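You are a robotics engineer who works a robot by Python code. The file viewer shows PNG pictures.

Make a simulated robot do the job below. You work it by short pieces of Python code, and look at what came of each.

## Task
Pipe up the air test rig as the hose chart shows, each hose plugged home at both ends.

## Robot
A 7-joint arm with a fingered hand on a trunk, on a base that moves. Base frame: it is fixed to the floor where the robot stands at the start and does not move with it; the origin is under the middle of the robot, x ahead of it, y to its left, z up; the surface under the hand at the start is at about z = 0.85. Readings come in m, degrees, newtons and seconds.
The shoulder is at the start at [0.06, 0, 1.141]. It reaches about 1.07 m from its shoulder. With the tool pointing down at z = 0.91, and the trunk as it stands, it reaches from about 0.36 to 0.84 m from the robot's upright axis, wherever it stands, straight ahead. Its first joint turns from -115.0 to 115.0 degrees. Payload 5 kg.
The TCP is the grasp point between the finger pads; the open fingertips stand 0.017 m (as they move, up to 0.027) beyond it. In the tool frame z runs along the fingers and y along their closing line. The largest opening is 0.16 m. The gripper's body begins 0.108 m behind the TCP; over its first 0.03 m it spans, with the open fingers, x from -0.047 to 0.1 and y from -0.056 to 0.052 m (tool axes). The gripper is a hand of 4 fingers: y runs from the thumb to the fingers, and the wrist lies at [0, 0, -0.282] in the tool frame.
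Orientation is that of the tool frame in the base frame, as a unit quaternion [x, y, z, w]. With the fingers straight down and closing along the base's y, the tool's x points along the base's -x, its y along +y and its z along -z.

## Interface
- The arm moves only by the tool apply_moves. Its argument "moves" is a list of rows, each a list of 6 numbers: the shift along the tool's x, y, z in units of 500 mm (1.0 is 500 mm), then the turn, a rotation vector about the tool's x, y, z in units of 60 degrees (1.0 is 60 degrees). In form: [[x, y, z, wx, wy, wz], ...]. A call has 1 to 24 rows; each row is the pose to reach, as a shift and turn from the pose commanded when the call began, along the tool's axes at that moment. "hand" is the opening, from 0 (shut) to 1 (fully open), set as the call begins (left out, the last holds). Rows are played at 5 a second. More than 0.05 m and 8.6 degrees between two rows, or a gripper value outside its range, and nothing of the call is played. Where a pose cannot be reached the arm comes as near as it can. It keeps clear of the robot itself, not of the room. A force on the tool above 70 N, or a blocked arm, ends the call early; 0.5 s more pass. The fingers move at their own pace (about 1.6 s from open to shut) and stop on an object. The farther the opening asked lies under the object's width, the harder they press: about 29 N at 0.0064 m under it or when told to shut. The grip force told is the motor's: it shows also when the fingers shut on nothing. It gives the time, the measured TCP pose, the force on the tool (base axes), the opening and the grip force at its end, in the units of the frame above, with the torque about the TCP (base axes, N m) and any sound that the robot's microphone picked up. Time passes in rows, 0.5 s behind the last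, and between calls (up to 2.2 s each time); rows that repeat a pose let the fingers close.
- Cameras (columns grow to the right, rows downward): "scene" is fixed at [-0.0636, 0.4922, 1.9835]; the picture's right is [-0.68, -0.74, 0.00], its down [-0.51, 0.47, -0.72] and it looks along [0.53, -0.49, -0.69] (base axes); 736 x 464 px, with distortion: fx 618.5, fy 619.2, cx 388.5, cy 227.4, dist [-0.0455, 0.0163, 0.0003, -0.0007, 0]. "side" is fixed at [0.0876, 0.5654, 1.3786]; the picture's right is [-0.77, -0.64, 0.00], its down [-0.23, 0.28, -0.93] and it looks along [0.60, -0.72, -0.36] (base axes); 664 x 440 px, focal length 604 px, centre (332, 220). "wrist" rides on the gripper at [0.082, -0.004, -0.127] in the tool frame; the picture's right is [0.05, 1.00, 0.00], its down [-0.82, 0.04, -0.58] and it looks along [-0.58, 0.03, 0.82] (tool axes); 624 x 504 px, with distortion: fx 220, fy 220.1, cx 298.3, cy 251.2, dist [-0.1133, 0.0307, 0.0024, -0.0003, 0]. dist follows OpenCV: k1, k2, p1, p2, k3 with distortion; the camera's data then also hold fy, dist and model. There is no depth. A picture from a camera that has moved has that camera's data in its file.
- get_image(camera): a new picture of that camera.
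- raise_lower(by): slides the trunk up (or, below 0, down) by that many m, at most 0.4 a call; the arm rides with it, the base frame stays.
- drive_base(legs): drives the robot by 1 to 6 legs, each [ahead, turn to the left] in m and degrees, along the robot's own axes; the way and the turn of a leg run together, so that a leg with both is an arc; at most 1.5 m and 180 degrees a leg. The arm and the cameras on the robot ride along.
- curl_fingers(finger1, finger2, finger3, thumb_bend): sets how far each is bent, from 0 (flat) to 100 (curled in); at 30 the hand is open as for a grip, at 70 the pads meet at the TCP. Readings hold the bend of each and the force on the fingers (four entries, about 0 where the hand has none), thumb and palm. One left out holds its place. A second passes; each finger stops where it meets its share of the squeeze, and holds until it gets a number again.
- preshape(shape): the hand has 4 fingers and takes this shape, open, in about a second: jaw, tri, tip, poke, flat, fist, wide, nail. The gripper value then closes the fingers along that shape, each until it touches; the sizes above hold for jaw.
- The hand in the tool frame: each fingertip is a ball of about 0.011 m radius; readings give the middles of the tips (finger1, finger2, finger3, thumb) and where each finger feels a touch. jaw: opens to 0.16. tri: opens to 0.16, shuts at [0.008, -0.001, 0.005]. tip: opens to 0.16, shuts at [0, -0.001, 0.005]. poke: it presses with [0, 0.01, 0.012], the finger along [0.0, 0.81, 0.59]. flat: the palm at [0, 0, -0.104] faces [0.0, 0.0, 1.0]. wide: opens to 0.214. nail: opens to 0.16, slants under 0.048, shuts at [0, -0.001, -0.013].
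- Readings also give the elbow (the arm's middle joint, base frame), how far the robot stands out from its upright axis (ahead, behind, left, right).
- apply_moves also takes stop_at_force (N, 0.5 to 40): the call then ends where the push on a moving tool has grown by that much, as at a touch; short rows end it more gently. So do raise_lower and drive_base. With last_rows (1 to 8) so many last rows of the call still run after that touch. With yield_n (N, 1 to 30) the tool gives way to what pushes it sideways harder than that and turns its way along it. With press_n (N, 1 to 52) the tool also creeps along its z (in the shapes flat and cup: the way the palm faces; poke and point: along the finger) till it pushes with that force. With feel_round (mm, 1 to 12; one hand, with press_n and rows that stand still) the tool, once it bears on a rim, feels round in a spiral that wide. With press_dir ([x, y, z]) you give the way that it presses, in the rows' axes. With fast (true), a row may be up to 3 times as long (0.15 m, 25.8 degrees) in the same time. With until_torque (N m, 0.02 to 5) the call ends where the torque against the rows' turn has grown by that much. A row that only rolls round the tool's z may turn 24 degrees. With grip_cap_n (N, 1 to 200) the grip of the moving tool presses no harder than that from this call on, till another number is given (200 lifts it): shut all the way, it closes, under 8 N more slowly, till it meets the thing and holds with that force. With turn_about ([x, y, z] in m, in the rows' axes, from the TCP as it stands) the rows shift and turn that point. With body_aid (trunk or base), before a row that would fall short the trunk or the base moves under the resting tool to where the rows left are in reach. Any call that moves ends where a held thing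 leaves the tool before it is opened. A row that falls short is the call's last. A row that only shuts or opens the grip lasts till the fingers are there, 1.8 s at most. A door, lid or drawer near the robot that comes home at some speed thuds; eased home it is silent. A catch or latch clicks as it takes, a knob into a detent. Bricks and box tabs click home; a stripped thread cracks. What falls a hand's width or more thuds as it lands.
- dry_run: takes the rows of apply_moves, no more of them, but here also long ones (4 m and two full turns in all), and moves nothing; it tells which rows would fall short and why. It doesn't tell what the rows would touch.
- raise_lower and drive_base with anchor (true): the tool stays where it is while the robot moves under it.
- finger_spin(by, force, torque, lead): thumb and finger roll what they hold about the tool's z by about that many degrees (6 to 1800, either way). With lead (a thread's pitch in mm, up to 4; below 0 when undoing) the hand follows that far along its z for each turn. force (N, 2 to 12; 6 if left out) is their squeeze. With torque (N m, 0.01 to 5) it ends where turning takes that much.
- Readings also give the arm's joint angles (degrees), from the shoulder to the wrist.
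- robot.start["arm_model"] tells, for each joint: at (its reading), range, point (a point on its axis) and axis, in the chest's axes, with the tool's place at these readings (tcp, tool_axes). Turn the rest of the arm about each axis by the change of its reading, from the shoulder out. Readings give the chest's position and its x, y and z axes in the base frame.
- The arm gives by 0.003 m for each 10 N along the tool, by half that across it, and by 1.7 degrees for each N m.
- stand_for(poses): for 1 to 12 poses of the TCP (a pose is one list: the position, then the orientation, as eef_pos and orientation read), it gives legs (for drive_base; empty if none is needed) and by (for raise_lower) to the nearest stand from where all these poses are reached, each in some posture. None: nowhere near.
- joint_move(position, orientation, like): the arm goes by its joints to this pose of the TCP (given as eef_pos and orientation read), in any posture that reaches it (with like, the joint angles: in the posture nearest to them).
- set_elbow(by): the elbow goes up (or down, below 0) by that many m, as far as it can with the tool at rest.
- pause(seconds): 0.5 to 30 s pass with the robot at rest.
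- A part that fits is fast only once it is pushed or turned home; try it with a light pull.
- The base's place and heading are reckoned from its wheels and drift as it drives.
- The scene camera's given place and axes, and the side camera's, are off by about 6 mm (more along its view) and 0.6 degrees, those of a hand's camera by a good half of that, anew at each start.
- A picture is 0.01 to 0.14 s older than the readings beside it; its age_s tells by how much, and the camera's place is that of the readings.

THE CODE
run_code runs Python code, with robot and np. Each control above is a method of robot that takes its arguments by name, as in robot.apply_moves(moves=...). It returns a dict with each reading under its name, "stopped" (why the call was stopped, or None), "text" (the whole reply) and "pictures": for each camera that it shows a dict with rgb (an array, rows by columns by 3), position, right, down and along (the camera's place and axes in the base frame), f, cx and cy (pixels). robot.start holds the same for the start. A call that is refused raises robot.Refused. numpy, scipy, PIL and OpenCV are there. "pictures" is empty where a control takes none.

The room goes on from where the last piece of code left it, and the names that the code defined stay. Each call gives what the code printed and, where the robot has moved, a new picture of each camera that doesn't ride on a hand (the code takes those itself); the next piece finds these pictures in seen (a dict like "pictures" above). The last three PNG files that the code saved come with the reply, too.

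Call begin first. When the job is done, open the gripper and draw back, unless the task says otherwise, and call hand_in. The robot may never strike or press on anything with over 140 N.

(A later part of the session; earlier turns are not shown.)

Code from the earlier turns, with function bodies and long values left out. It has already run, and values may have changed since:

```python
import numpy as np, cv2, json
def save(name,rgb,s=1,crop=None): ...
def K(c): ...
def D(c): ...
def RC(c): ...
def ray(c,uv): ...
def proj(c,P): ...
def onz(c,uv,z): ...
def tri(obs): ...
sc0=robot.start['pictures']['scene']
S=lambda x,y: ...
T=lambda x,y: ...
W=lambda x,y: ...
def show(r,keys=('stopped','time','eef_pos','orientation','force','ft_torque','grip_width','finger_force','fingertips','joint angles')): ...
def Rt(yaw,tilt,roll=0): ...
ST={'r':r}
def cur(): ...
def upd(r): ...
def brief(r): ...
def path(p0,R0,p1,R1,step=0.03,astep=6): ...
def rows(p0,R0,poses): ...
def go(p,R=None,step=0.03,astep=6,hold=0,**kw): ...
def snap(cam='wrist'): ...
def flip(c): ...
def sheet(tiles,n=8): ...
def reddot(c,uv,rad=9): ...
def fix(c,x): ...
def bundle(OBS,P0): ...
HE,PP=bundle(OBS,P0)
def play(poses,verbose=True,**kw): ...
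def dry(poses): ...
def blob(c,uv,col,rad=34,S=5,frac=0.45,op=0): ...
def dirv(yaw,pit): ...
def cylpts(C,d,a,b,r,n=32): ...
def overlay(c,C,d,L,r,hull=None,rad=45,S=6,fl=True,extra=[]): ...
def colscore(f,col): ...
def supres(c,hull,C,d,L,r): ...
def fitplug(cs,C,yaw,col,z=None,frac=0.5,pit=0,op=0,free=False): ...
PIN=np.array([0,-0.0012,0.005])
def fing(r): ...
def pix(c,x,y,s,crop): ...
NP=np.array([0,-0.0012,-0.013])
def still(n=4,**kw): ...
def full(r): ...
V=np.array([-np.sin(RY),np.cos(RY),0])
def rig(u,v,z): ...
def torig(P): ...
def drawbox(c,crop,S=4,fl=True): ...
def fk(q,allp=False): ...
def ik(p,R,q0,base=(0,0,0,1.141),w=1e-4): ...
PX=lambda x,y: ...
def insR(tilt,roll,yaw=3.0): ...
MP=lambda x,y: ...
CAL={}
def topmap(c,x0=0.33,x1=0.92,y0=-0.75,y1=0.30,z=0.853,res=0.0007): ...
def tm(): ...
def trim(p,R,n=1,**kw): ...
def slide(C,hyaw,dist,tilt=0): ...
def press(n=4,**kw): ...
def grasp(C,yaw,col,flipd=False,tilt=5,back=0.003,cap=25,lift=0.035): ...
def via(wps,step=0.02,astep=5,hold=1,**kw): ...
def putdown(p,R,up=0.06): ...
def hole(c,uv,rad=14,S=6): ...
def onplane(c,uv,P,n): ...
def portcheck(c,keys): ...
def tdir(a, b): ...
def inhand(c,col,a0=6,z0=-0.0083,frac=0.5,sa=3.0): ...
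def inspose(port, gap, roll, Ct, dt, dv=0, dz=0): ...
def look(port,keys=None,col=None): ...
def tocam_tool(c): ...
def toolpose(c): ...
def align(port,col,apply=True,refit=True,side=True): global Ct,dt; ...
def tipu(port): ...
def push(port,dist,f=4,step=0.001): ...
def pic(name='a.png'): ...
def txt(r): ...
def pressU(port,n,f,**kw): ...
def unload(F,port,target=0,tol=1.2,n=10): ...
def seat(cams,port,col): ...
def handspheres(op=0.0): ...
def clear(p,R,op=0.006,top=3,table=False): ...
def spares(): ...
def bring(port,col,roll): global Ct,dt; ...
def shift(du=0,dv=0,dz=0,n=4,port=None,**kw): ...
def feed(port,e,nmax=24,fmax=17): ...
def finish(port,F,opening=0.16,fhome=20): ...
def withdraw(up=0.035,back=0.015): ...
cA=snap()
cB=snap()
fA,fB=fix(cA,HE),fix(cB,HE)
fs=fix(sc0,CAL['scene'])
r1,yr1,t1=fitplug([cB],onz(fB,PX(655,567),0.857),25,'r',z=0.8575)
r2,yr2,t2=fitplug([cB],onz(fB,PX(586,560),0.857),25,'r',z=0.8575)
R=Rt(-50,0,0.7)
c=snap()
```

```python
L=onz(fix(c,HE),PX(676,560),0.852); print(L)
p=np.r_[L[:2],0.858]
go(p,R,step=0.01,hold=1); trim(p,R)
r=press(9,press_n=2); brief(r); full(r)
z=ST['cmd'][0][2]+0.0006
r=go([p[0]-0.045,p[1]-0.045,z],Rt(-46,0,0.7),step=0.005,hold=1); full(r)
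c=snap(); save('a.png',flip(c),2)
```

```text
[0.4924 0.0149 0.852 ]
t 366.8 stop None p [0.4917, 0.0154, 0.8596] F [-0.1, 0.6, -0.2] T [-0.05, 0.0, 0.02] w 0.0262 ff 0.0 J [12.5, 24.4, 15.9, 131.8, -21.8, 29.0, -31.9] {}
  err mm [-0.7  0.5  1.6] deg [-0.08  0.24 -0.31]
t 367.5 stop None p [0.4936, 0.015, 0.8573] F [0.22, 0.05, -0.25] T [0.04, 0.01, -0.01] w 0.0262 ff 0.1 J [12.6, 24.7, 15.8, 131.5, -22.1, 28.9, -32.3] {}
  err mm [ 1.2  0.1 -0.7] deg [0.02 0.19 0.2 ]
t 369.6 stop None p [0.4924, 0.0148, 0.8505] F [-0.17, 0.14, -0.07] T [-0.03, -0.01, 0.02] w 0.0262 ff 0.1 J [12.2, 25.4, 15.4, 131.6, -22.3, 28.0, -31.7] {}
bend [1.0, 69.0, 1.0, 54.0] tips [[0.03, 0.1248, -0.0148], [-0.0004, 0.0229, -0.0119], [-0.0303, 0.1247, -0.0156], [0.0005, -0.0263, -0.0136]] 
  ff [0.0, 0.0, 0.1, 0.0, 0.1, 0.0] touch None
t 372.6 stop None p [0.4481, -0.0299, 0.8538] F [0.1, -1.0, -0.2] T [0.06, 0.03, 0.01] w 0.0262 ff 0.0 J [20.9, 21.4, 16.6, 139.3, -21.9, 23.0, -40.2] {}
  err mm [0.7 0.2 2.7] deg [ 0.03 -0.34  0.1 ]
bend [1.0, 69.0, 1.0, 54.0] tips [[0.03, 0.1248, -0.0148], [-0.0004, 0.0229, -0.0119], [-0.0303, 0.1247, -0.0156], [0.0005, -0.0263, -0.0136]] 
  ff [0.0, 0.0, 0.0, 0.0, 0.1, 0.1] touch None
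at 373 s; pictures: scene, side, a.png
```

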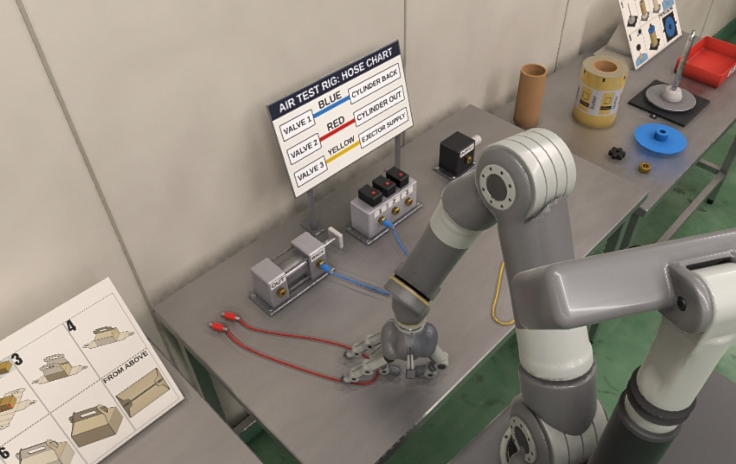

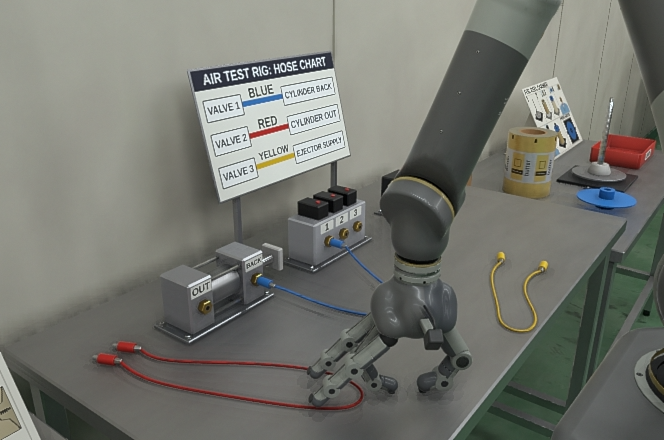

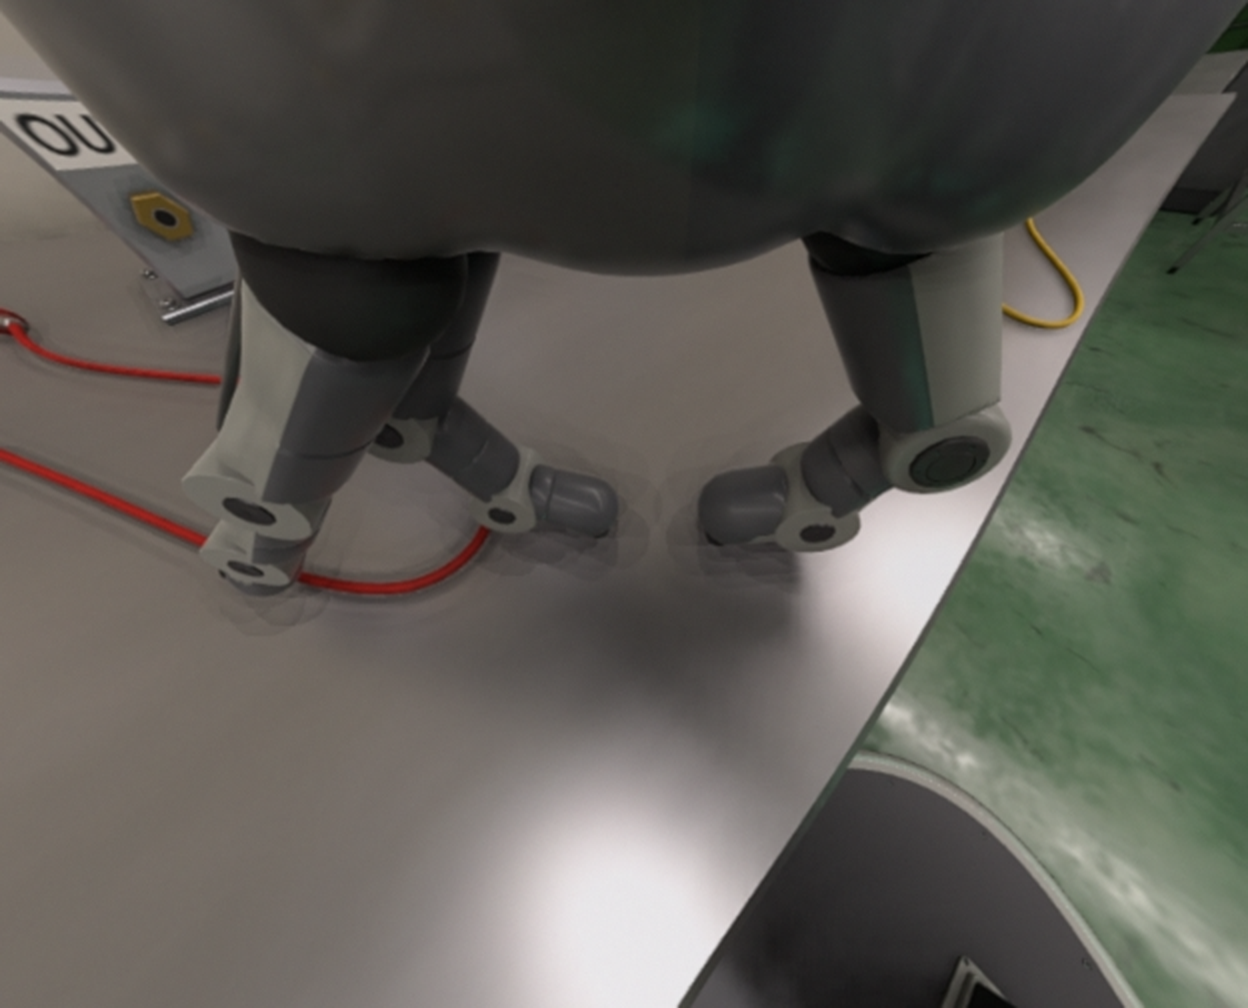

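```python
R=Rt(-50,0,0.3)
via([(ST['cmd'][0]+[0,0,0.015],R),(np.r_[L[:2],0.868],R)],verbose=False)
trim(np.r_[L[:2],0.856],R)
for i in range(3):
    r=press(8,press_n=2); brief(r); print(r['finger forces'])
    if r['finger forces'][1]+r['finger forces'][4]>1: break
p0,R0=ST['cmd']
ps=path(p0,R0,p0+[-0.045,-0.045,0],R0,0.004)
r=upd(robot.apply_moves(moves=rows(p0,R0,ps),press_n=1.5)); ST['cmd']=cur(); brief(r); full(r)
c=snap(); save('a.png',flip(c),2)
```

```text
t 375.0 stop None p [0.4924, 0.0148, 0.8561] F [-0.12, 0.12, -0.36] T [-0.01, 0.0, 0.04] w 0.0262 ff 0.1 J [12.3, 25.0, 15.7, 131.5, -22.6, 29.1, -31.5] {}
  err mm [ 0.  -0.1  0.1] deg [-0.09  0.18 -0.05]
t 376.8 stop None p [0.4927, 0.0153, 0.8504] F [0.02, -0.1, 0.08] T [-0.01, 0.02, -0.03] w 0.0262 ff 0.1 J [11.9, 25.7, 15.3, 131.4, -22.8, 28.4, -31.0] {}
[0.1, 0.0, 0.0, 0.0, 0.0, 0.0]
t 378.7 stop None p [0.492, 0.0148, 0.8497] F [0.05, -0.3, 1.33] T [-0.02, -0.02, 0.0] w 0.0257 ff 0.0 J [11.8, 26.0, 15.1, 131.4, -22.9, 28.0, -30.7] {}
[0.0, 0.8, 0.1, 0.0, 1.2, 0.1]
t 382.2 stop None p [0.4479, -0.03, 0.8482] F [0.8, 0.9, 1.2] T [0.04, -0.02, 0.02] w 0.0253 ff 0.0 J [19.5, 22.3, 15.2, 138.8, -21.9, 23.5, -36.3] {}
bend [1.0, 69.0, 1.0, 54.0] tips [[0.03, 0.1248, -0.0148], [0.0009, 0.0231, -0.0121], [-0.0303, 0.1247, -0.0156], [-0.0005, -0.0259, -0.014]] 
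  ff [0.0, 1.3, 0.1, 0.0, 0.0, 0.0] touch [None, [-0.0003, 0.0169, -0.0009], None, None]
at 382 s; pictures: scene, side, a.png
```

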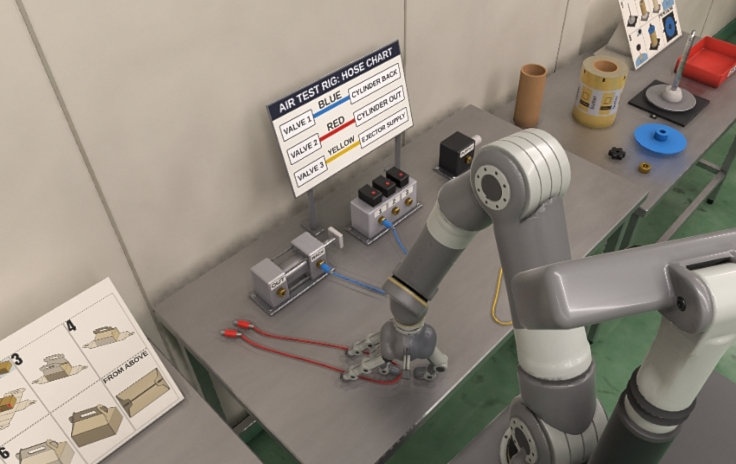

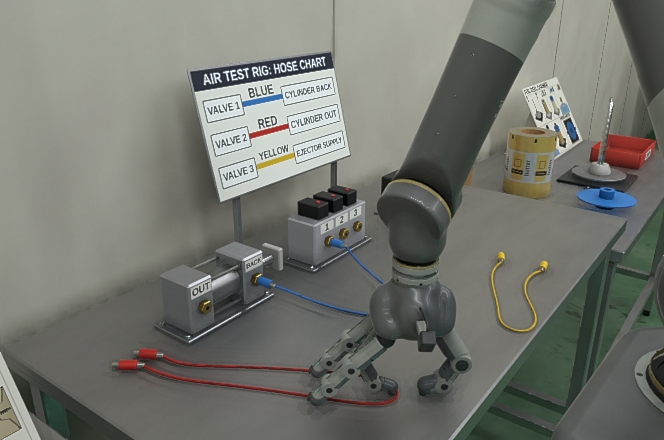

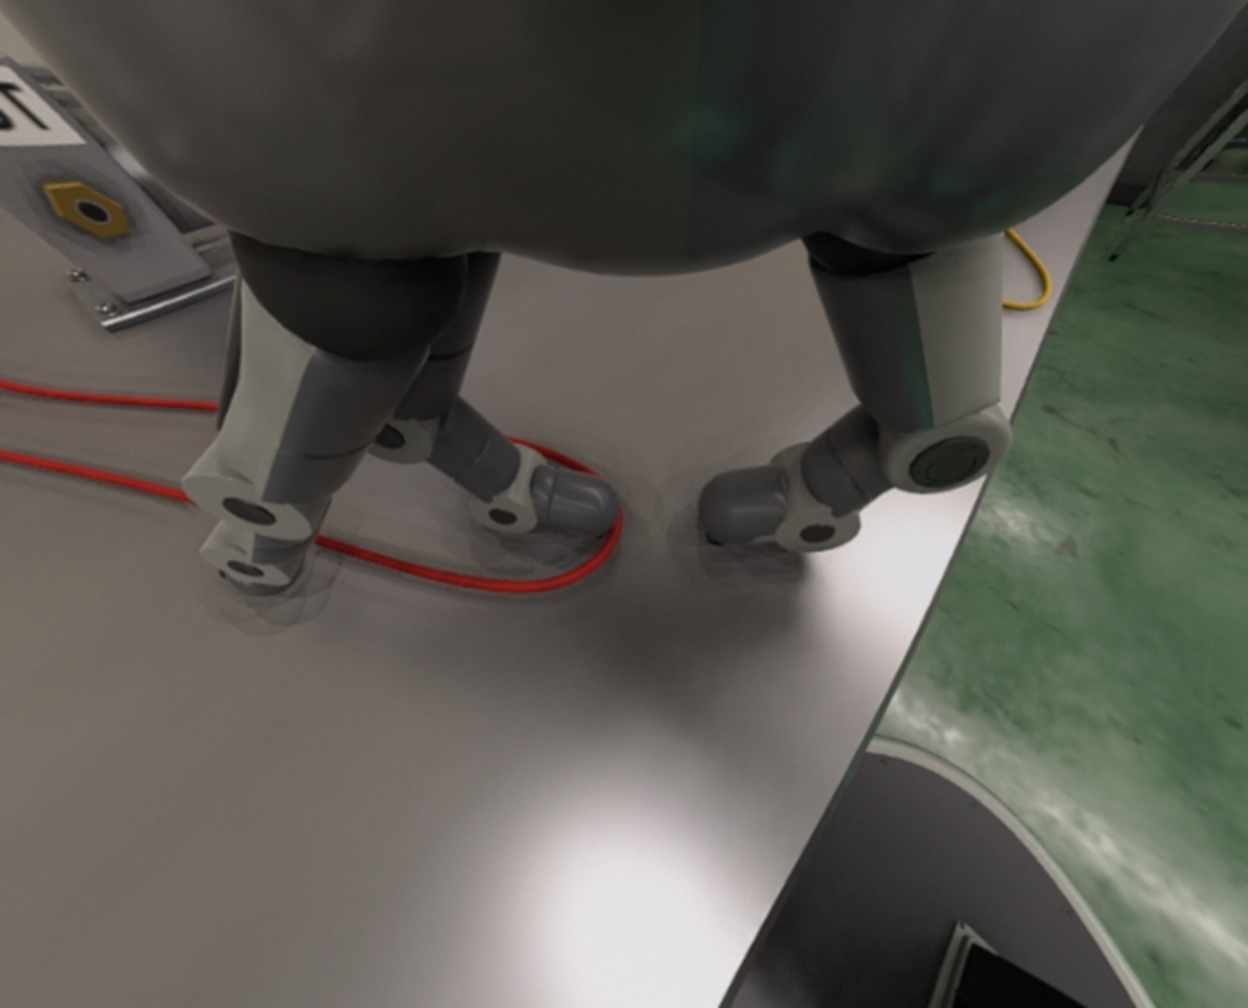

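```python
p0,R0=ST['cmd']
ps=path(p0,R0,np.array([0.405,-0.115,p0[2]]),Rt(-38,0,0.3),0.0045)
r=upd(robot.apply_moves(moves=rows(p0,R0,ps),press_n=1.5)); ST['cmd']=cur(); brief(r); full(r)
p0,R0=ST['cmd']
go(p0+R0[:,1]*0.008+[0,0,0.001],step=0.004,verbose=False)
go(ST['cmd'][0]+[0,0,0.06],step=0.012,verbose=False)
go([0.45,-0.40,1.0],Rt(-38,0),hold=1)
tm()
```

```text
t 387.1 stop None p [0.4047, -0.1143, 0.8492] F [0.3, -0.2, 3.5] T [-0.03, 0.02, 0.0] w 0.0267 ff 0.0 J [38.7, 20.8, 18.5, 142.6, -24.5, 21.4, -60.6] {}
bend [1.0, 69.0, 1.0, 54.0] tips [[0.03, 0.1248, -0.0148], [-0.0005, 0.0235, -0.0129], [-0.0303, 0.1247, -0.0156], [-0.0005, -0.0259, -0.014]] 
  ff [0.0, 1.5, 0.0, 0.1, 1.5, 0.0] touch [None, [-0.001, 0.0175, -0.0009], None, [-0.0005, -0.0264, -0.0016]]
t 392.4 stop None p [0.4508, -0.4009, 0.9998] F [0.1, 0.3, 0.6] T [0.03, 0.01, 0.0] w 0.0254 ff 0.0 J [61.1, 24.2, 15.3, 102.6, -25.1, 63.4, -111.7] {}
  err mm [ 0.8 -0.9 -0.2] deg [-0.11  0.04 -0.03]
at 392 s; pictures: scene, side, map.png
```

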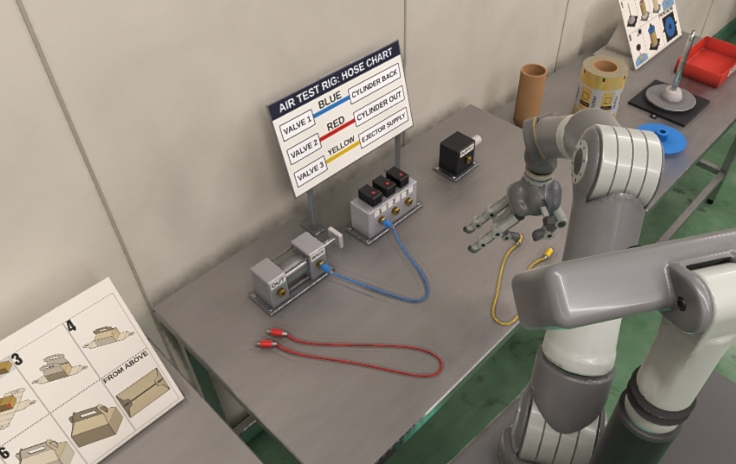

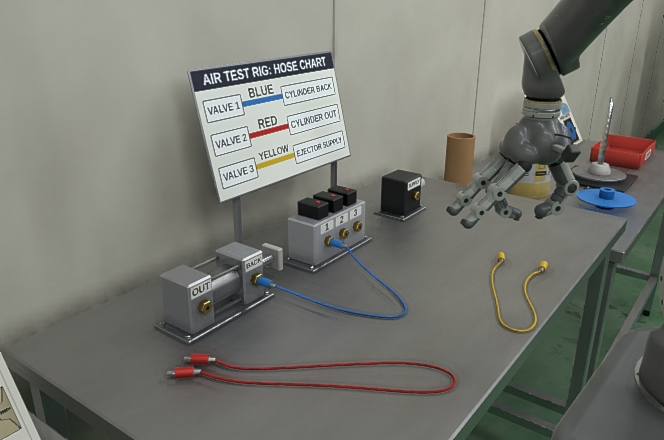

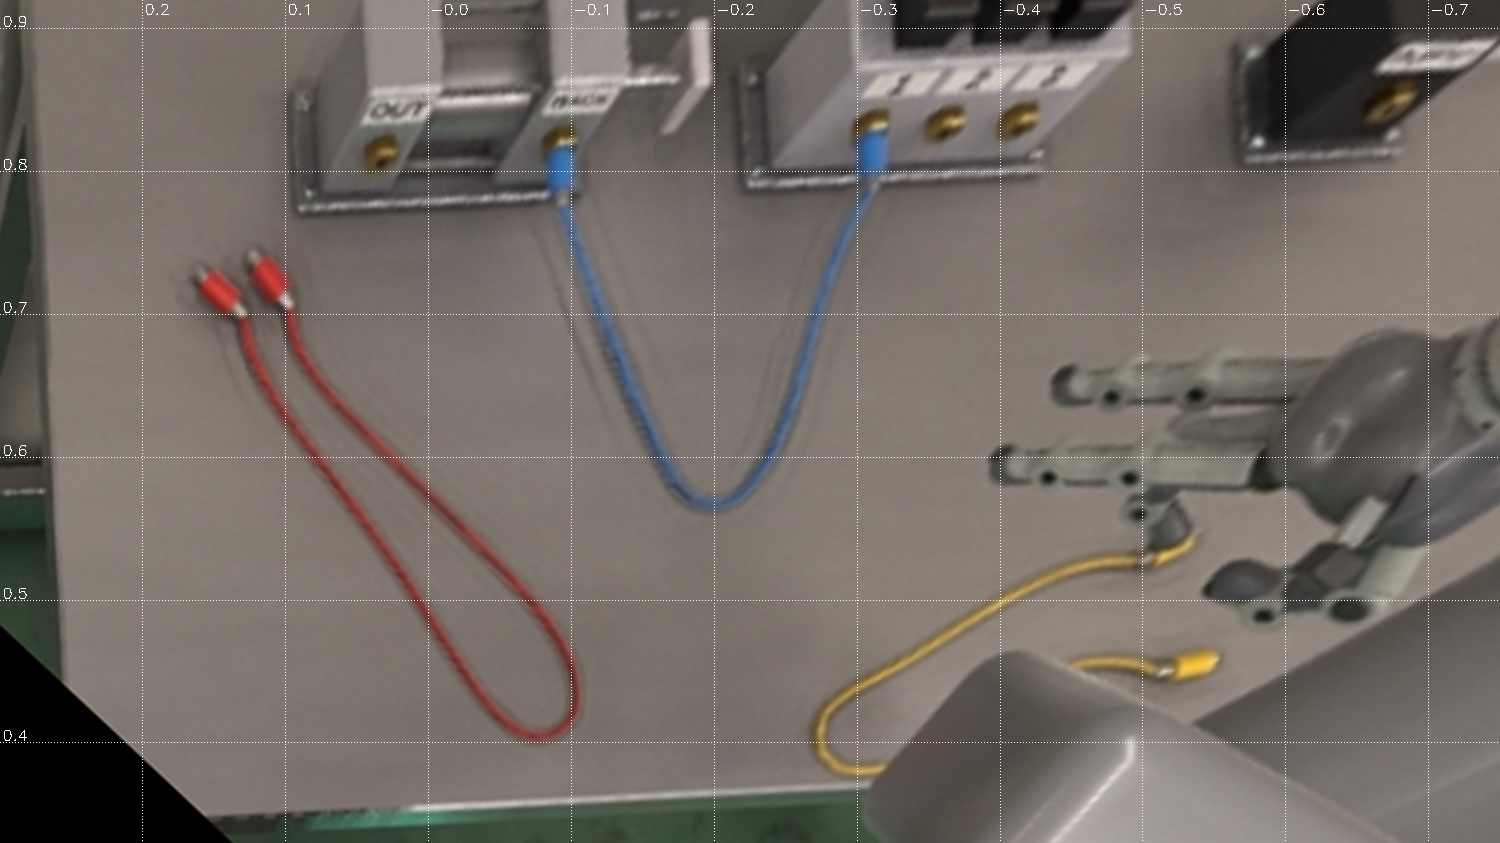

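```python
r=upd(robot.preshape(shape='tip'))
R=Rt(42,10)
r=via([([0.58,-0.05,0.99],Rt(0,5)),([0.69,0.14,0.94],Rt(35,10)),(np.array([0.710,0.147,0.905])-R@PIN,R)],hold=3,hand=0.17)
c=snap()
r2,yr2,t2=fitplug([c],[0.712,0.147,0.8575],42,'r',z=0.8575)
r1,yr1,t1=fitplug([c],[0.72,0.113,0.8575],35,'r',z=0.8575)
save('t.png',np.hstack(t1+t2)); print(ST['r']['fingertips'])
R=Rt(yr2,10); print(clear(np.r_[r2[:2],0.866]-R@PIN,R))
```

```text
t 401.3 stop None p [0.7084, 0.1467, 0.9075] F [0.77, -0.07, -0.11] T [-0.02, 0.0, 0.01] w 0.0278 ff 0.0 J [15.8, 44.2, 37.8, 94.9, -43.6, 49.6, -111.7] {}
  err mm [-0.2 -0.6 -2.4] deg [ 0.08  0.07 -0.1 ]
plug [ 0.7127  0.1463  0.8575 47.0379  0.026   0.007 ] rms 0.15579149748888557
plug [ 0.7216  0.1108  0.8575 37.0995  0.026   0.007 ] rms 0.16245576641497494
[[0.0301, 0.124, -0.0143], [0.0001, 0.0234, 0.0062], [-0.0307, 0.1236, -0.0134], [-0.0003, -0.0273, 0.0032]]
[(12.8, 'cyl', 'th'), (15.7, 'nut_out', 'th'), (36.3, 'cplate', 'th')]
at 401 s; pictures: scene, side, t.png
```

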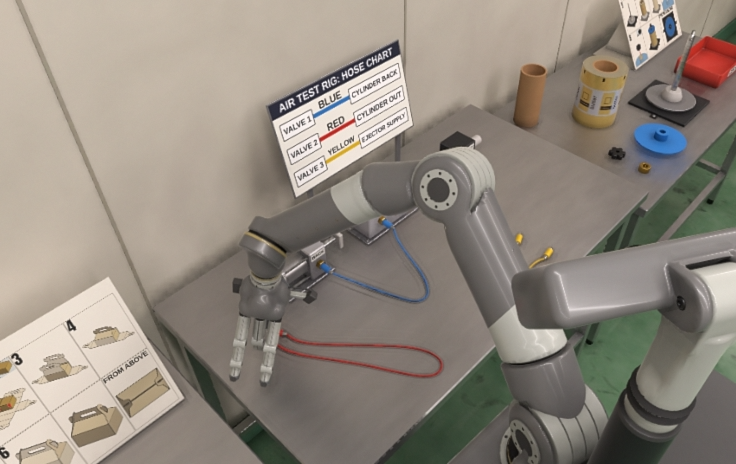

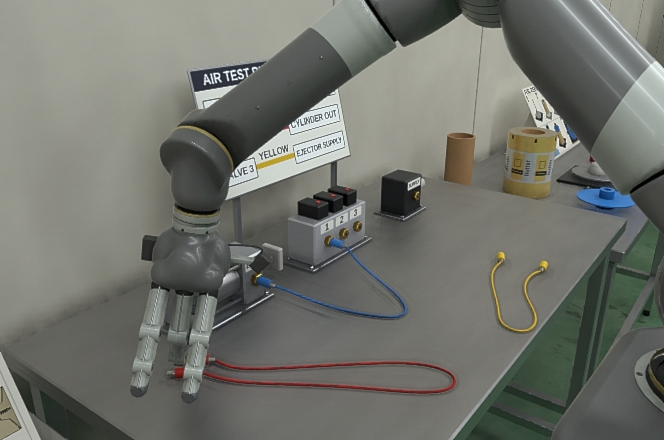

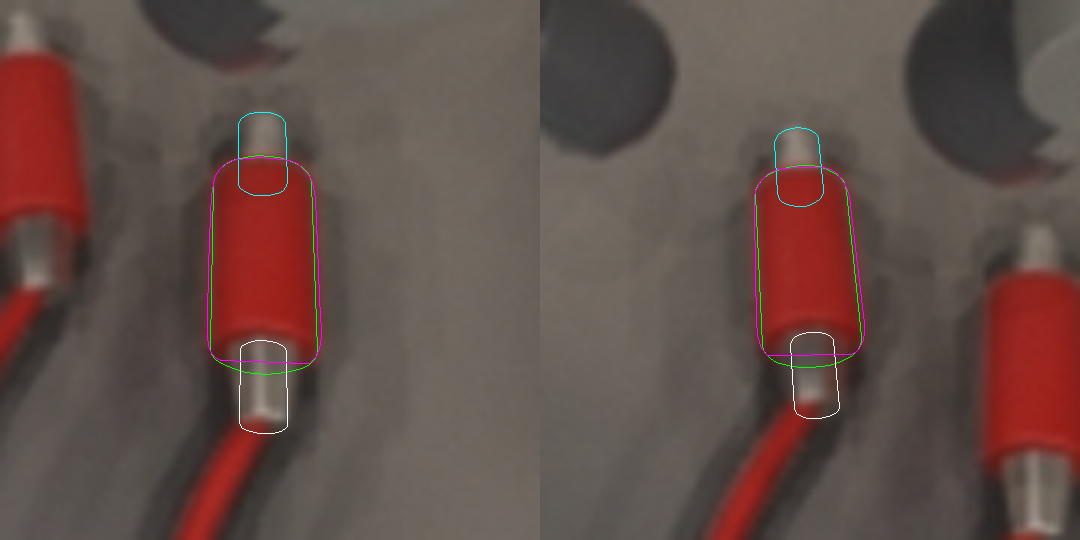

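```python
def slide(C,hyaw,dist,tilt=0,off=0.0015,back=0.0):
    R=Rt(hyaw,tilt); s=R[:,1]
    G=np.array([C[0],C[1],0.884])+s*off-back*dirv(hyaw,0)
    go(G-R@PIN,R,hold=1,verbose=False); trim(G-R@PIN,R)
    G[2]=0.867+0.0006*(tilt>5)
    r=go(G-R@PIN,R,step=0.003,stop_at_force=4); print(r['finger forces'])
    if r.get('bad'): return r
    r=go(ST['cmd'][0]+s*dist,step=0.005,hold=1)
    go(ST['cmd'][0]-s*0.004*np.sign(dist),verbose=False)
    return go(ST['cmd'][0]+[0,0,0.04],step=0.015,hold=2)
r=slide(r2,yr2,0.08,tilt=10,off=0.006,back=0.003)
c=snap(); save('a.png',flip(c),2)
```

```text
t 402.6 stop None p [0.7045, 0.1486, 0.8892] F [0.18, 0.19, 0.12] T [0.01, -0.03, -0.04] w 0.0278 ff 0.2 J [16.4, 46.1, 38.3, 95.4, -44.7, 48.3, -115.7] {}
  err mm [-0.3  0.3  0.3] deg [-0.02  0.1   0.07]
t 404.3 stop None p [0.7056, 0.1494, 0.8724] F [-0.5, 1.1, -0.1] T [0.03, -0.03, -0.03] w 0.0278 ff 0.1 J [15.6, 47.5, 37.2, 95.5, -45.2, 46.4, -114.1] {}
  err mm [ 0.8  1.1 -0.1] deg [-0.    0.13 -0.33]
[0.1, 0.0, 0.0, 0.1, 0.0, 0.0]
t 407.9 stop None p [0.6455, 0.203, 0.8732] F [0.5, 0.4, -0.3] T [-0.05, -0.02, -0.03] w 0.0281 ff 0.2 J [10.3, 42.5, 36.8, 104.5, -45.0, 40.7, -102.7] {}
  err mm [-0.7  0.1  0.7] deg [-0.05 -0.02 -0.45]
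t 409.6 stop None p [0.6487, 0.2001, 0.913] F [-0.33, -0.02, 0.42] T [0.02, 0.0, -0.03] w 0.0281 ff 0.0 J [12.8, 39.2, 39.7, 103.6, -43.0, 45.6, -106.9] {}
  err mm [-0.5 -0.   0.5] deg [ 0.01  0.13 -0.44]
at 410 s; pictures: scene, side, a.png
```

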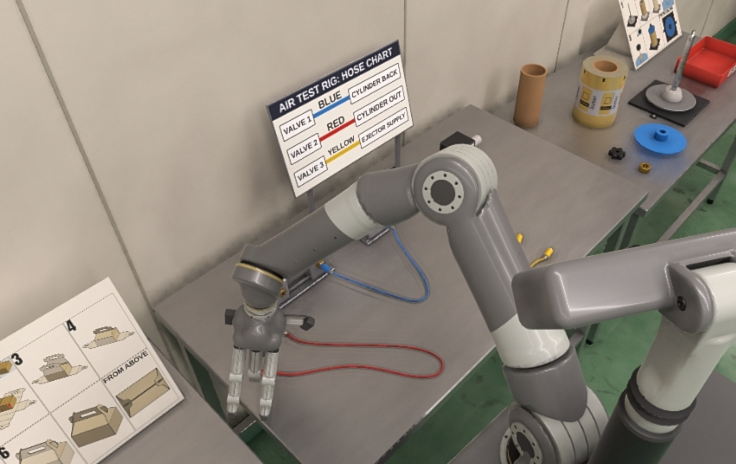

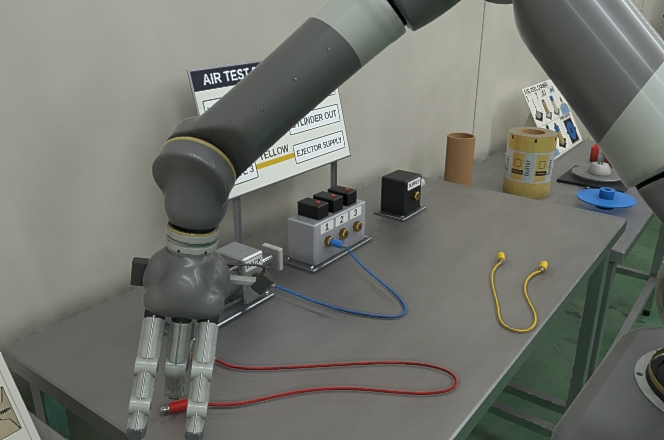

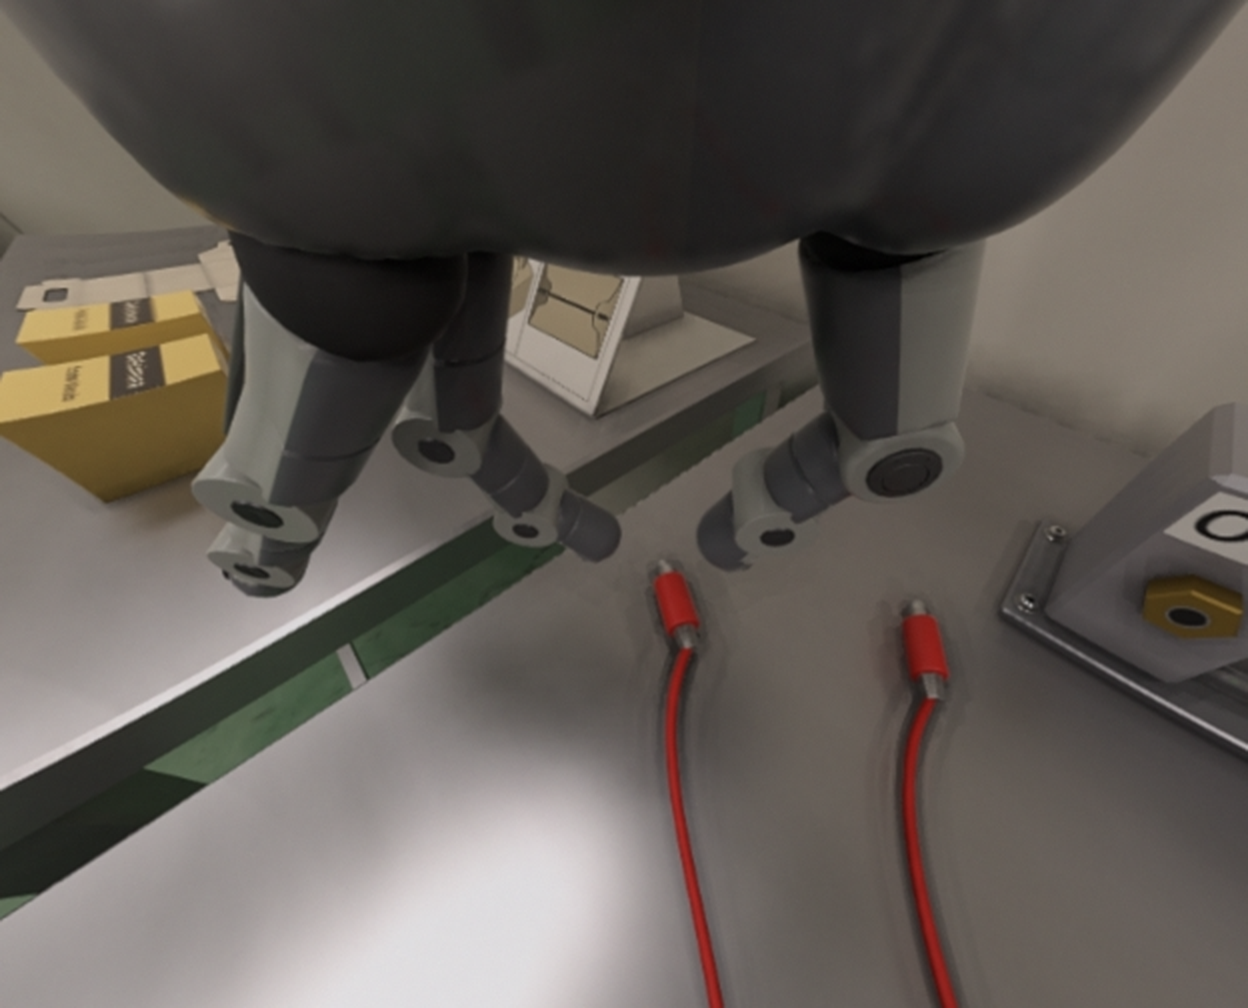

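```python
r2,yr2,t2=fitplug([c],onz(fix(c,HE),PX(677,600),0.857),62,'r',z=0.8575)
r=slide(r2,yr2,0.028,tilt=10,off=0.0,back=0.004)
if not r.get('bad'):
    R=Rt(yr1,15); print(clear(np.r_[r1[:2],0.866]-R@PIN,R,op=-0.004),clear(np.r_[r1[:2],0.90]-R@PIN,R,op=-0.004))
```

```text
plug [ 0.6579  0.1977  0.8575 62.1739  0.026   0.007 ] rms 0.1520491251248713
t 411.2 stop None p [0.6545, 0.1924, 0.8886] F [-0.03, -0.43, 0.15] T [0.01, -0.01, -0.02] w 0.0281 ff 0.0 J [16.3, 44.3, 42.5, 102.1, -45.8, 46.0, -122.8] {}
  err mm [-0.  -1.5 -0.3] deg [ 0.15 -0.21 -0.3 ]
t 412.8 stop None p [0.6547, 0.1929, 0.8716] F [-0.5, -0.3, 0.7] T [-0.01, -0.01, -0.01] w 0.0281 ff 0.1 J [15.5, 45.7, 41.3, 102.2, -46.5, 44.1, -121.5] {}
  err mm [ 0.2 -1.  -0.9] deg [ 0.15 -0.21 -0.3 ]
[0.1, 0.1, 0.0, 0.0, 0.0, 0.1]
t 414.3 stop None p [0.63, 0.2054, 0.8717] F [-0.4, -0.5, 1.4] T [0.0, -0.03, 0.0] w 0.0279 ff 0.0 J [14.4, 43.5, 41.3, 106.3, -46.3, 41.4, -117.5] {}
  err mm [ 0.2 -1.6 -0.8] deg [ 0.06 -0.27 -0.3 ]
t 416.1 stop None p [0.6325, 0.2042, 0.9124] F [0.01, -0.12, 0.4] T [0.03, 0.0, 0.03] w 0.0276 ff 0.1 J [16.9, 40.2, 44.6, 105.5, -44.2, 46.4, -121.5] {}
  err mm [-0.8 -0.9 -0.1] deg [ 0.15 -0.21 -0.3 ]
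[(12.1, 'nut_out', 'th'), (22.0, 'cyl', 'th'), (35.8, 'cplate', 'th')] [(23.5, 'cyl', 'th'), (23.5, 'nut_out', 'th'), (62.3, 'cplate', 'th')]
at 416 s; pictures: scene, side
```

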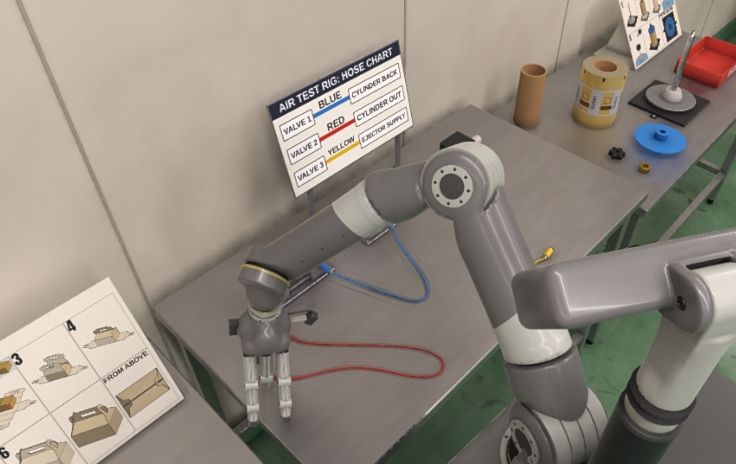

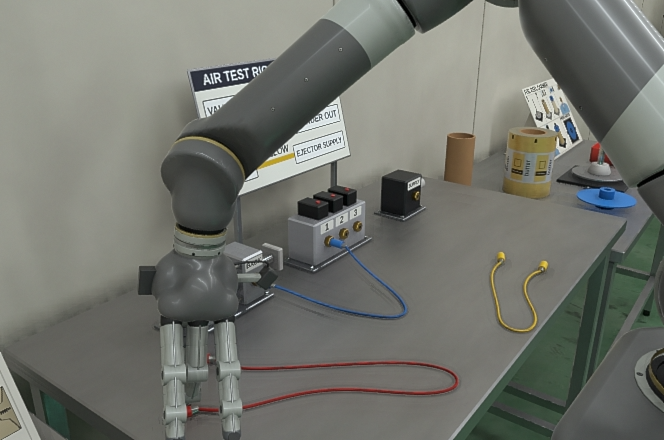

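```python
R=Rt(yr1,12)
r=go(np.r_[r1[:2],0.905]-R@PIN,R,step=0.015,hold=2)
c=snap(); r1,yr1,t1=fitplug([c],r1,yr1,'r',z=0.8575)
r=slide(r1,yr1,0.046,tilt=12,off=0.0,back=0.004)
if not r.get('bad'):
    r=upd(robot.preshape(shape='nail')) if clear(*ST['cmd'],op=0.05)[0][0]>3 else print('too near to open',clear(*ST['cmd'],op=0.05))
c=snap(); save('a.png',flip(c),2)
```

```text
t 418.4 stop None p [0.7203, 0.1098, 0.9095] F [-0.1, 0.01, 0.16] T [-0.03, 0.0, 0.0] w 0.0277 ff 0.0 J [19.9, 43.3, 37.3, 96.2, -41.2, 46.0, -110.9] {}
  err mm [ 0.3 -1.3 -0.4] deg [ 0.35 -0.12  0.23]
plug [ 0.7236  0.1094  0.8575 36.4938  0.026   0.007 ] rms 0.08767427195086769
t 419.9 stop None p [0.7216, 0.106, 0.8866] F [0.25, -0.03, 0.11] T [-0.01, 0.0, -0.02] w 0.0277 ff 0.1 J [18.7, 44.7, 35.3, 97.0, -42.0, 42.8, -107.9] {}
  err mm [ 2.8 -1.4 -2.3] deg [-0.12 -0.25 -0.05]
t 421.5 stop None p [0.7199, 0.1069, 0.8695] F [0.0, -0.2, -0.5] T [0.0, 0.05, 0.0] w 0.0277 ff 0.0 J [17.9, 46.1, 34.3, 97.1, -42.6, 40.9, -106.7] {}
  err mm [ 1.1 -0.5 -3. ] deg [ 0.01 -0.33  0.07]
[0.0, 0.0, 0.1, 0.0, 0.0, 0.0]
t 424.0 stop None p [0.6923, 0.1444, 0.8699] F [-0.3, -0.1, 0.5] T [-0.03, 0.01, 0.0] w 0.0275 ff 0.1 J [14.1, 43.6, 33.6, 101.4, -42.6, 38.1, -100.3] {}
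  err mm [ 0.8  0.1 -2.6] deg [-0.08 -0.36 -0.05]
t 426.0 stop None p [0.6945, 0.1418, 0.9108] F [-0.32, 0.04, -0.06] T [0.05, 0.0, 0.04] w 0.0276 ff 0.2 J [16.4, 40.2, 36.4, 100.8, -41.0, 43.0, -104.2] {}
  err mm [ 0.6  0.7 -1.7] deg [-0.08 -0.36 -0.05]
at 427 s; pictures: scene, side, a.png
```

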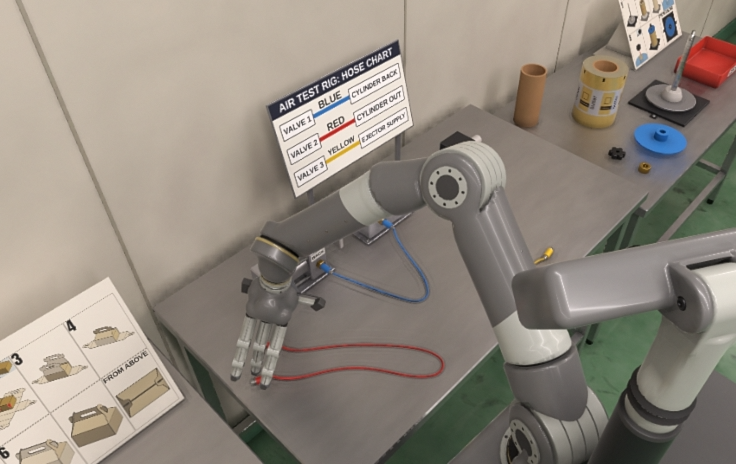

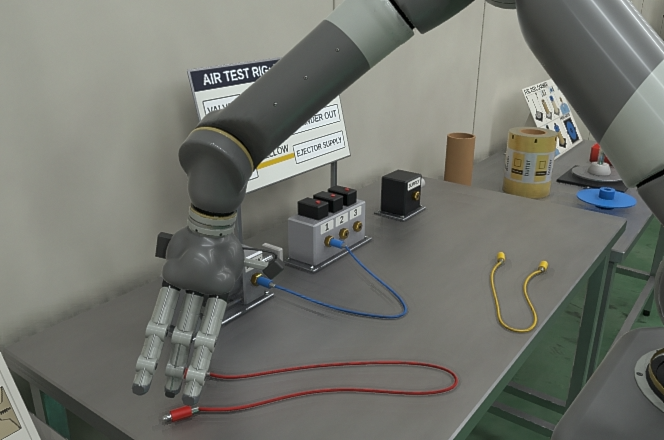

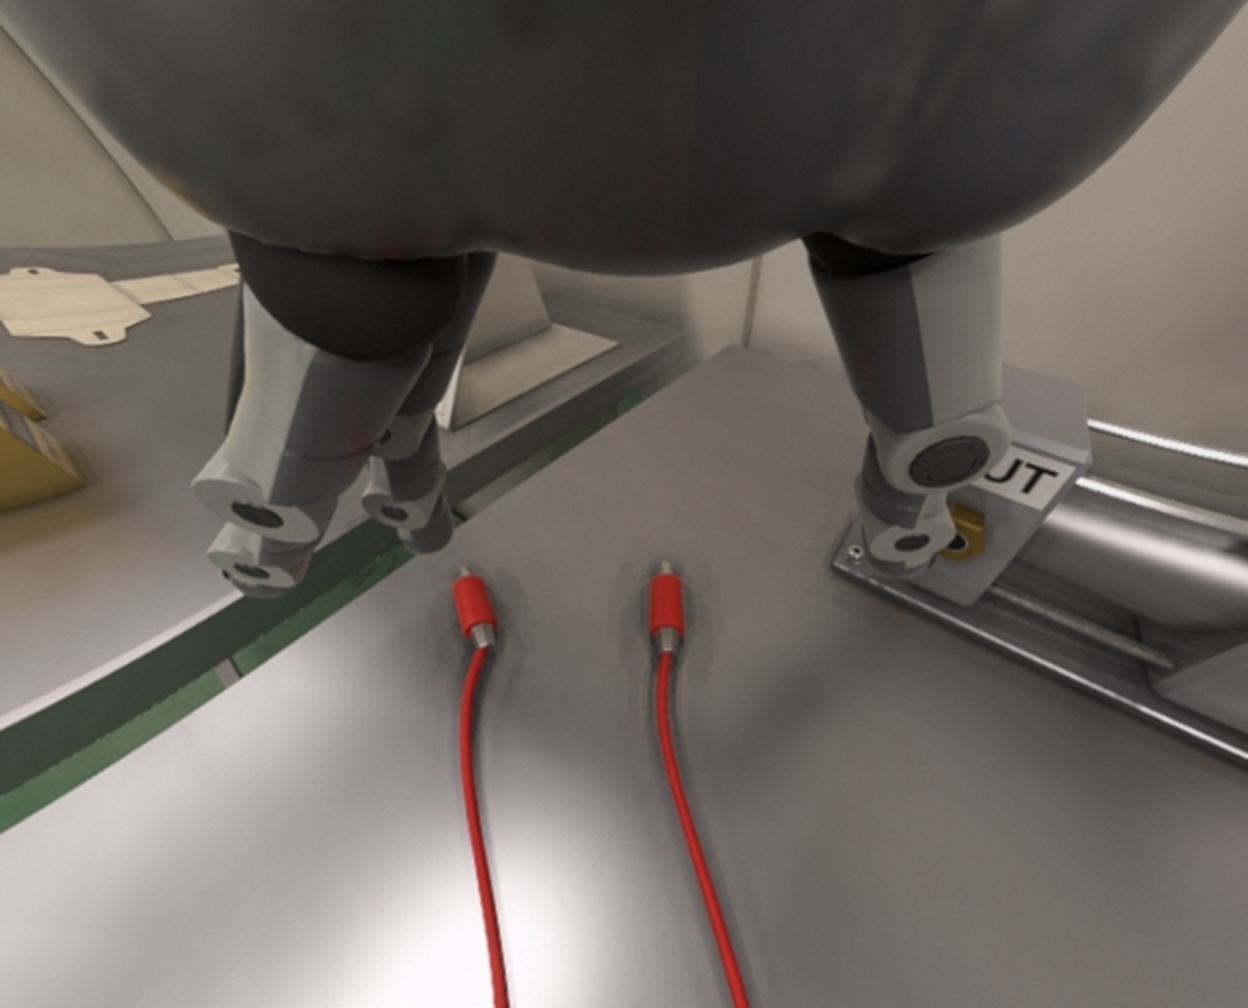

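```python
r1,yr1,t1=fitplug([c],onz(fix(c,HE),PX(667,603),0.857),42,'r',z=0.8575)
r2,yr2,t2=fitplug([c],onz(fix(c,HE),PX(475,603),0.857),65,'r',z=0.8575)
R=Rt(yr1,6); print(clear(np.r_[r1[:2],0.862]-R@NP,R), R.T@(r2-r1))
r=still(12,hand=0.165)
r=grasp(r1,yr1,'r',tilt=4,back=0.001,cap=20); print(spares())
```

```text
plug [ 0.7018  0.1401  0.8575 38.7902  0.026   0.007 ] rms 0.17757004537645024
plug [ 0.6454  0.2061  0.8575 67.4499  0.026   0.007 ] rms 0.18752440118106886
[(18.1, 'nut_out', 'th'), (24.5, 'cyl', 'th'), (32.6, 'cplate', 'th')] [ 0.0026  0.0869 -0.0003]
t 432.0 stop None p [0.6946, 0.1417, 0.9106] F [0.02, 0.05, 0.0] T [0.01, 0.03, 0.0] w 0.0259 ff 0.1 J [16.4, 40.2, 36.4, 100.7, -41.0, 43.0, -104.2] {}
tips [-0.0001, 0.0229, -0.0115] [0.0005, -0.0253, -0.0136] ff [0.0, 0.0, 0.1, 0.0, 0.1, 0.0] touch None
plug [ 0.6998  0.1414  0.8575 39.1101  0.026   0.007 ] rms 0.1853905242531287
t 435.8 stop None p [0.6998, 0.1423, 0.8544] F [-0.01, -0.35, -0.2] T [-0.01, 0.02, -0.01] w 0.0259 ff 0.1 J [10.1, 49.0, 32.0, 92.2, -45.6, 51.6, -108.3] {}
  err mm [ 0.8  0.1 -0.1] deg [-0.04 -0.16  0.44]
t 437.8 stop None p [0.6981, 0.1428, 0.8476] F [-0.14, 0.1, 0.9] T [0.02, 0.01, 0.02] w 0.026 ff 0.0 J [9.9, 49.6, 31.8, 92.0, -45.7, 51.1, -108.0] {}
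bend [2.0, 69.0, 2.0, 54.0] tips [[0.0307, 0.1247, -0.0152], [-0.0001, 0.0229, -0.0115], [-0.0309, 0.1213, -0.0135], [0.0005, -0.0253, -0.0136]] 
  ff [0.0, 2.8, 0.1, 0.0, 0.2, 0.0] touch [None, [0.0063, 0.0162, -0.0016], None, None]
t 439.7 stop None p [0.6986, 0.1439, 0.8493] F [-0.46, 0.73, 3.68] T [0.36, 0.44, -0.02] w 0.01 ff 5.0 J [10.5, 49.9, 32.4, 91.6, -45.2, 51.8, -109.1] {}
bend [7.0, 73.0, 10.0, 58.0] tips [[0.0296, 0.1189, -0.0103], [0.0002, 0.0143, -0.0125], [-0.0306, 0.1144, -0.0055], [0.0003, -0.0191, -0.0144]] 
  ff [3.2, 3.6, 1.7, 0.1, 3.7, 0.0] touch [[0.0306, 0.1187, -0.001], [0.0001, 0.0066, -0.0102], [-0.0298, 0.1138, 0.0027], [-0.0002, -0.009, -0.0103]]
t 443.6 stop None p [0.6998, 0.1427, 0.8826] F [0.07, 0.16, 0.11] T [0.02, -0.01, -0.02] w 0.0082 ff 11.4 J [10.8, 46.4, 33.1, 92.1, -44.8, 54.6, -110.2] {}
tips [0.0002, 0.0134, -0.0116] [0.0001, -0.0182, -0.0141] ff [0.0, 9.3, 0.0, 0.0, 9.8, 0.0] touch [None, [-0.0004, 0.0058, -0.0106], None, [0.0, -0.0089, -0.0112]]
t 444.5 stop None p [0.6999, 0.1427, 0.8826] F [0.01, 0.01, -0.4] T [0.04, -0.01, 0.01] w 0.0072 ff 20.3 J [10.8, 46.4, 33.1, 92.1, -44.8, 54.6, -110.2] {}
tips [0.0002, 0.0134, -0.0116] [0.0001, -0.0169, -0.0139] ff [0.1, 16.2, 0.1, 0.0, 16.8, 0.0] touch [None, [-0.0003, 0.0061, -0.0102], None, [-0.0006, -0.0073, -0.0113]]
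bend [2.0, 73.0, 4.0, 59.0] tips [[0.0302, 0.1249, -0.0146], [0.0002, 0.0134, -0.0116], [-0.0304, 0.1228, -0.0127], [0.0001, -0.0169, -0.0139]] 
  ff [0.0, 16.3, 0.1, 0.0, 16.8, 0.0] touch [None, [0.0003, 0.0053, -0.0105], None, [0.0002, -0.008, -0.0108]]
spares [2.0, 73.0, 2.0, 59.0] [0.1, 16.3, 0.0, 0.1, 16.7, 0.1]
True
at 448 s; pictures: scene, side, g.png
```

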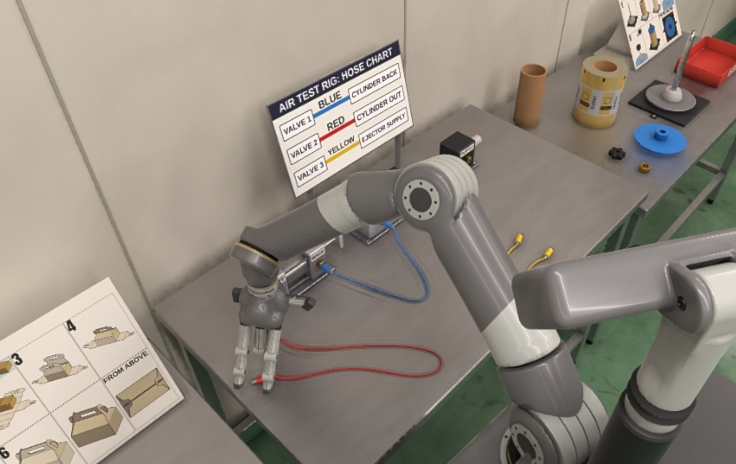

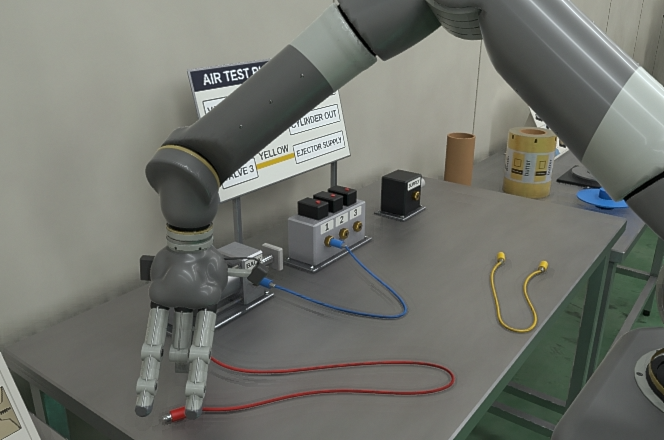

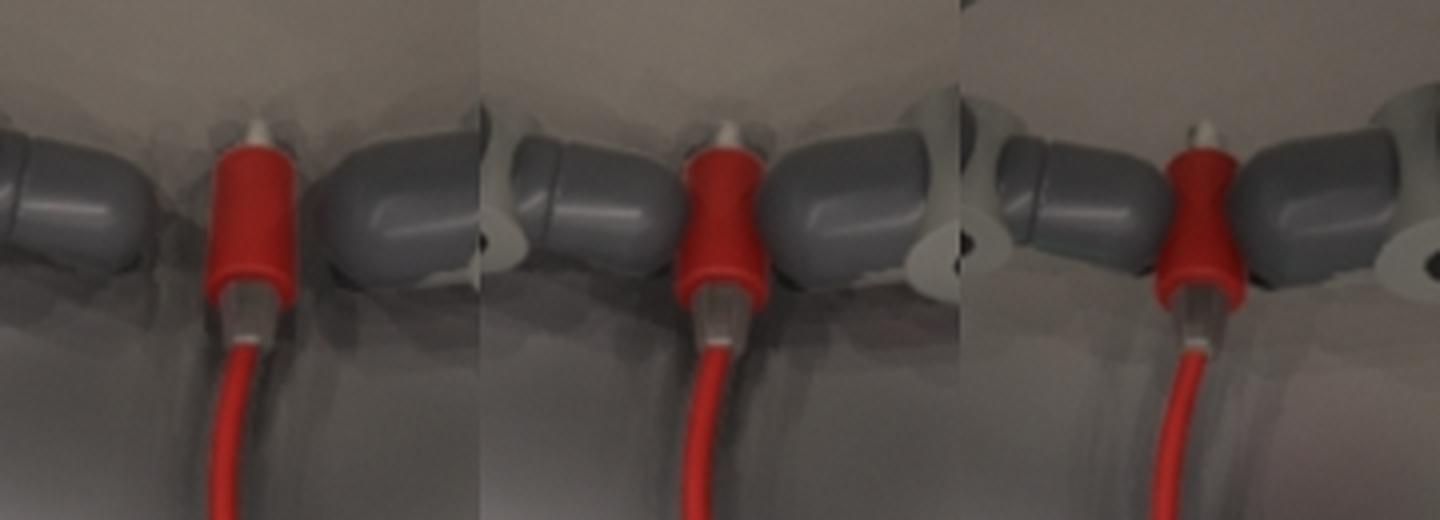

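```python
wps=[([0.69,0.135,0.97],Rt(36,4)),([0.72,0.03,1.0],Rt(20,4)),([0.73,-0.10,1.0],Rt(3,4)),([0.72,-0.25,0.99],Rt(-10,4))]
for p,R in wps: print(clear(p,R))
r=via(wps,step=0.015); full(r)
```

```text
[(67.4, 'cyl', 'th'), (85.9, 'nut_out', 'th'), (130.5, 'cplate', 'th')]
[(76.1, 'cyl', 'th'), (103.5, 'nut_out', 'th'), (108.3, 'nut_back', 'th')]
[(66.8, 'cyl', 'f3'), (87.3, 'chart', 'conn'), (96.0, 'nut_out', 'f3')]
[(63.5, 'cyl', 'f3'), (77.0, 'rod', 'f3'), (84.5, 's1', 'f2')]
t 455.5 stop None p [0.7188, -0.2491, 0.9914] F [0.2, 0.5, -0.6] T [-0.05, 0.0, 0.01] w 0.1301 ff 16.2 J [36.5, 41.9, 22.7, 76.3, -36.4, 71.8, -111.7] {}
  err mm [-1.2  0.9  1.4] deg [-0.1  -0.02 -0.34]
bend [2.0, 74.0, 2.0, 59.0] tips [[0.0302, 0.1249, -0.0146], [0.0002, 0.0134, -0.0116], [-0.0292, 0.1228, -0.0123], [0.0001, -0.0169, -0.0139]] 
  ff [0.0, 16.1, 0.1, 0.0, 16.5, 0.1] touch [None, [0.0007, 0.0058, -0.0098], None, [-0.0001, -0.0086, -0.0109]]
at 455 s; pictures: scene, side
```

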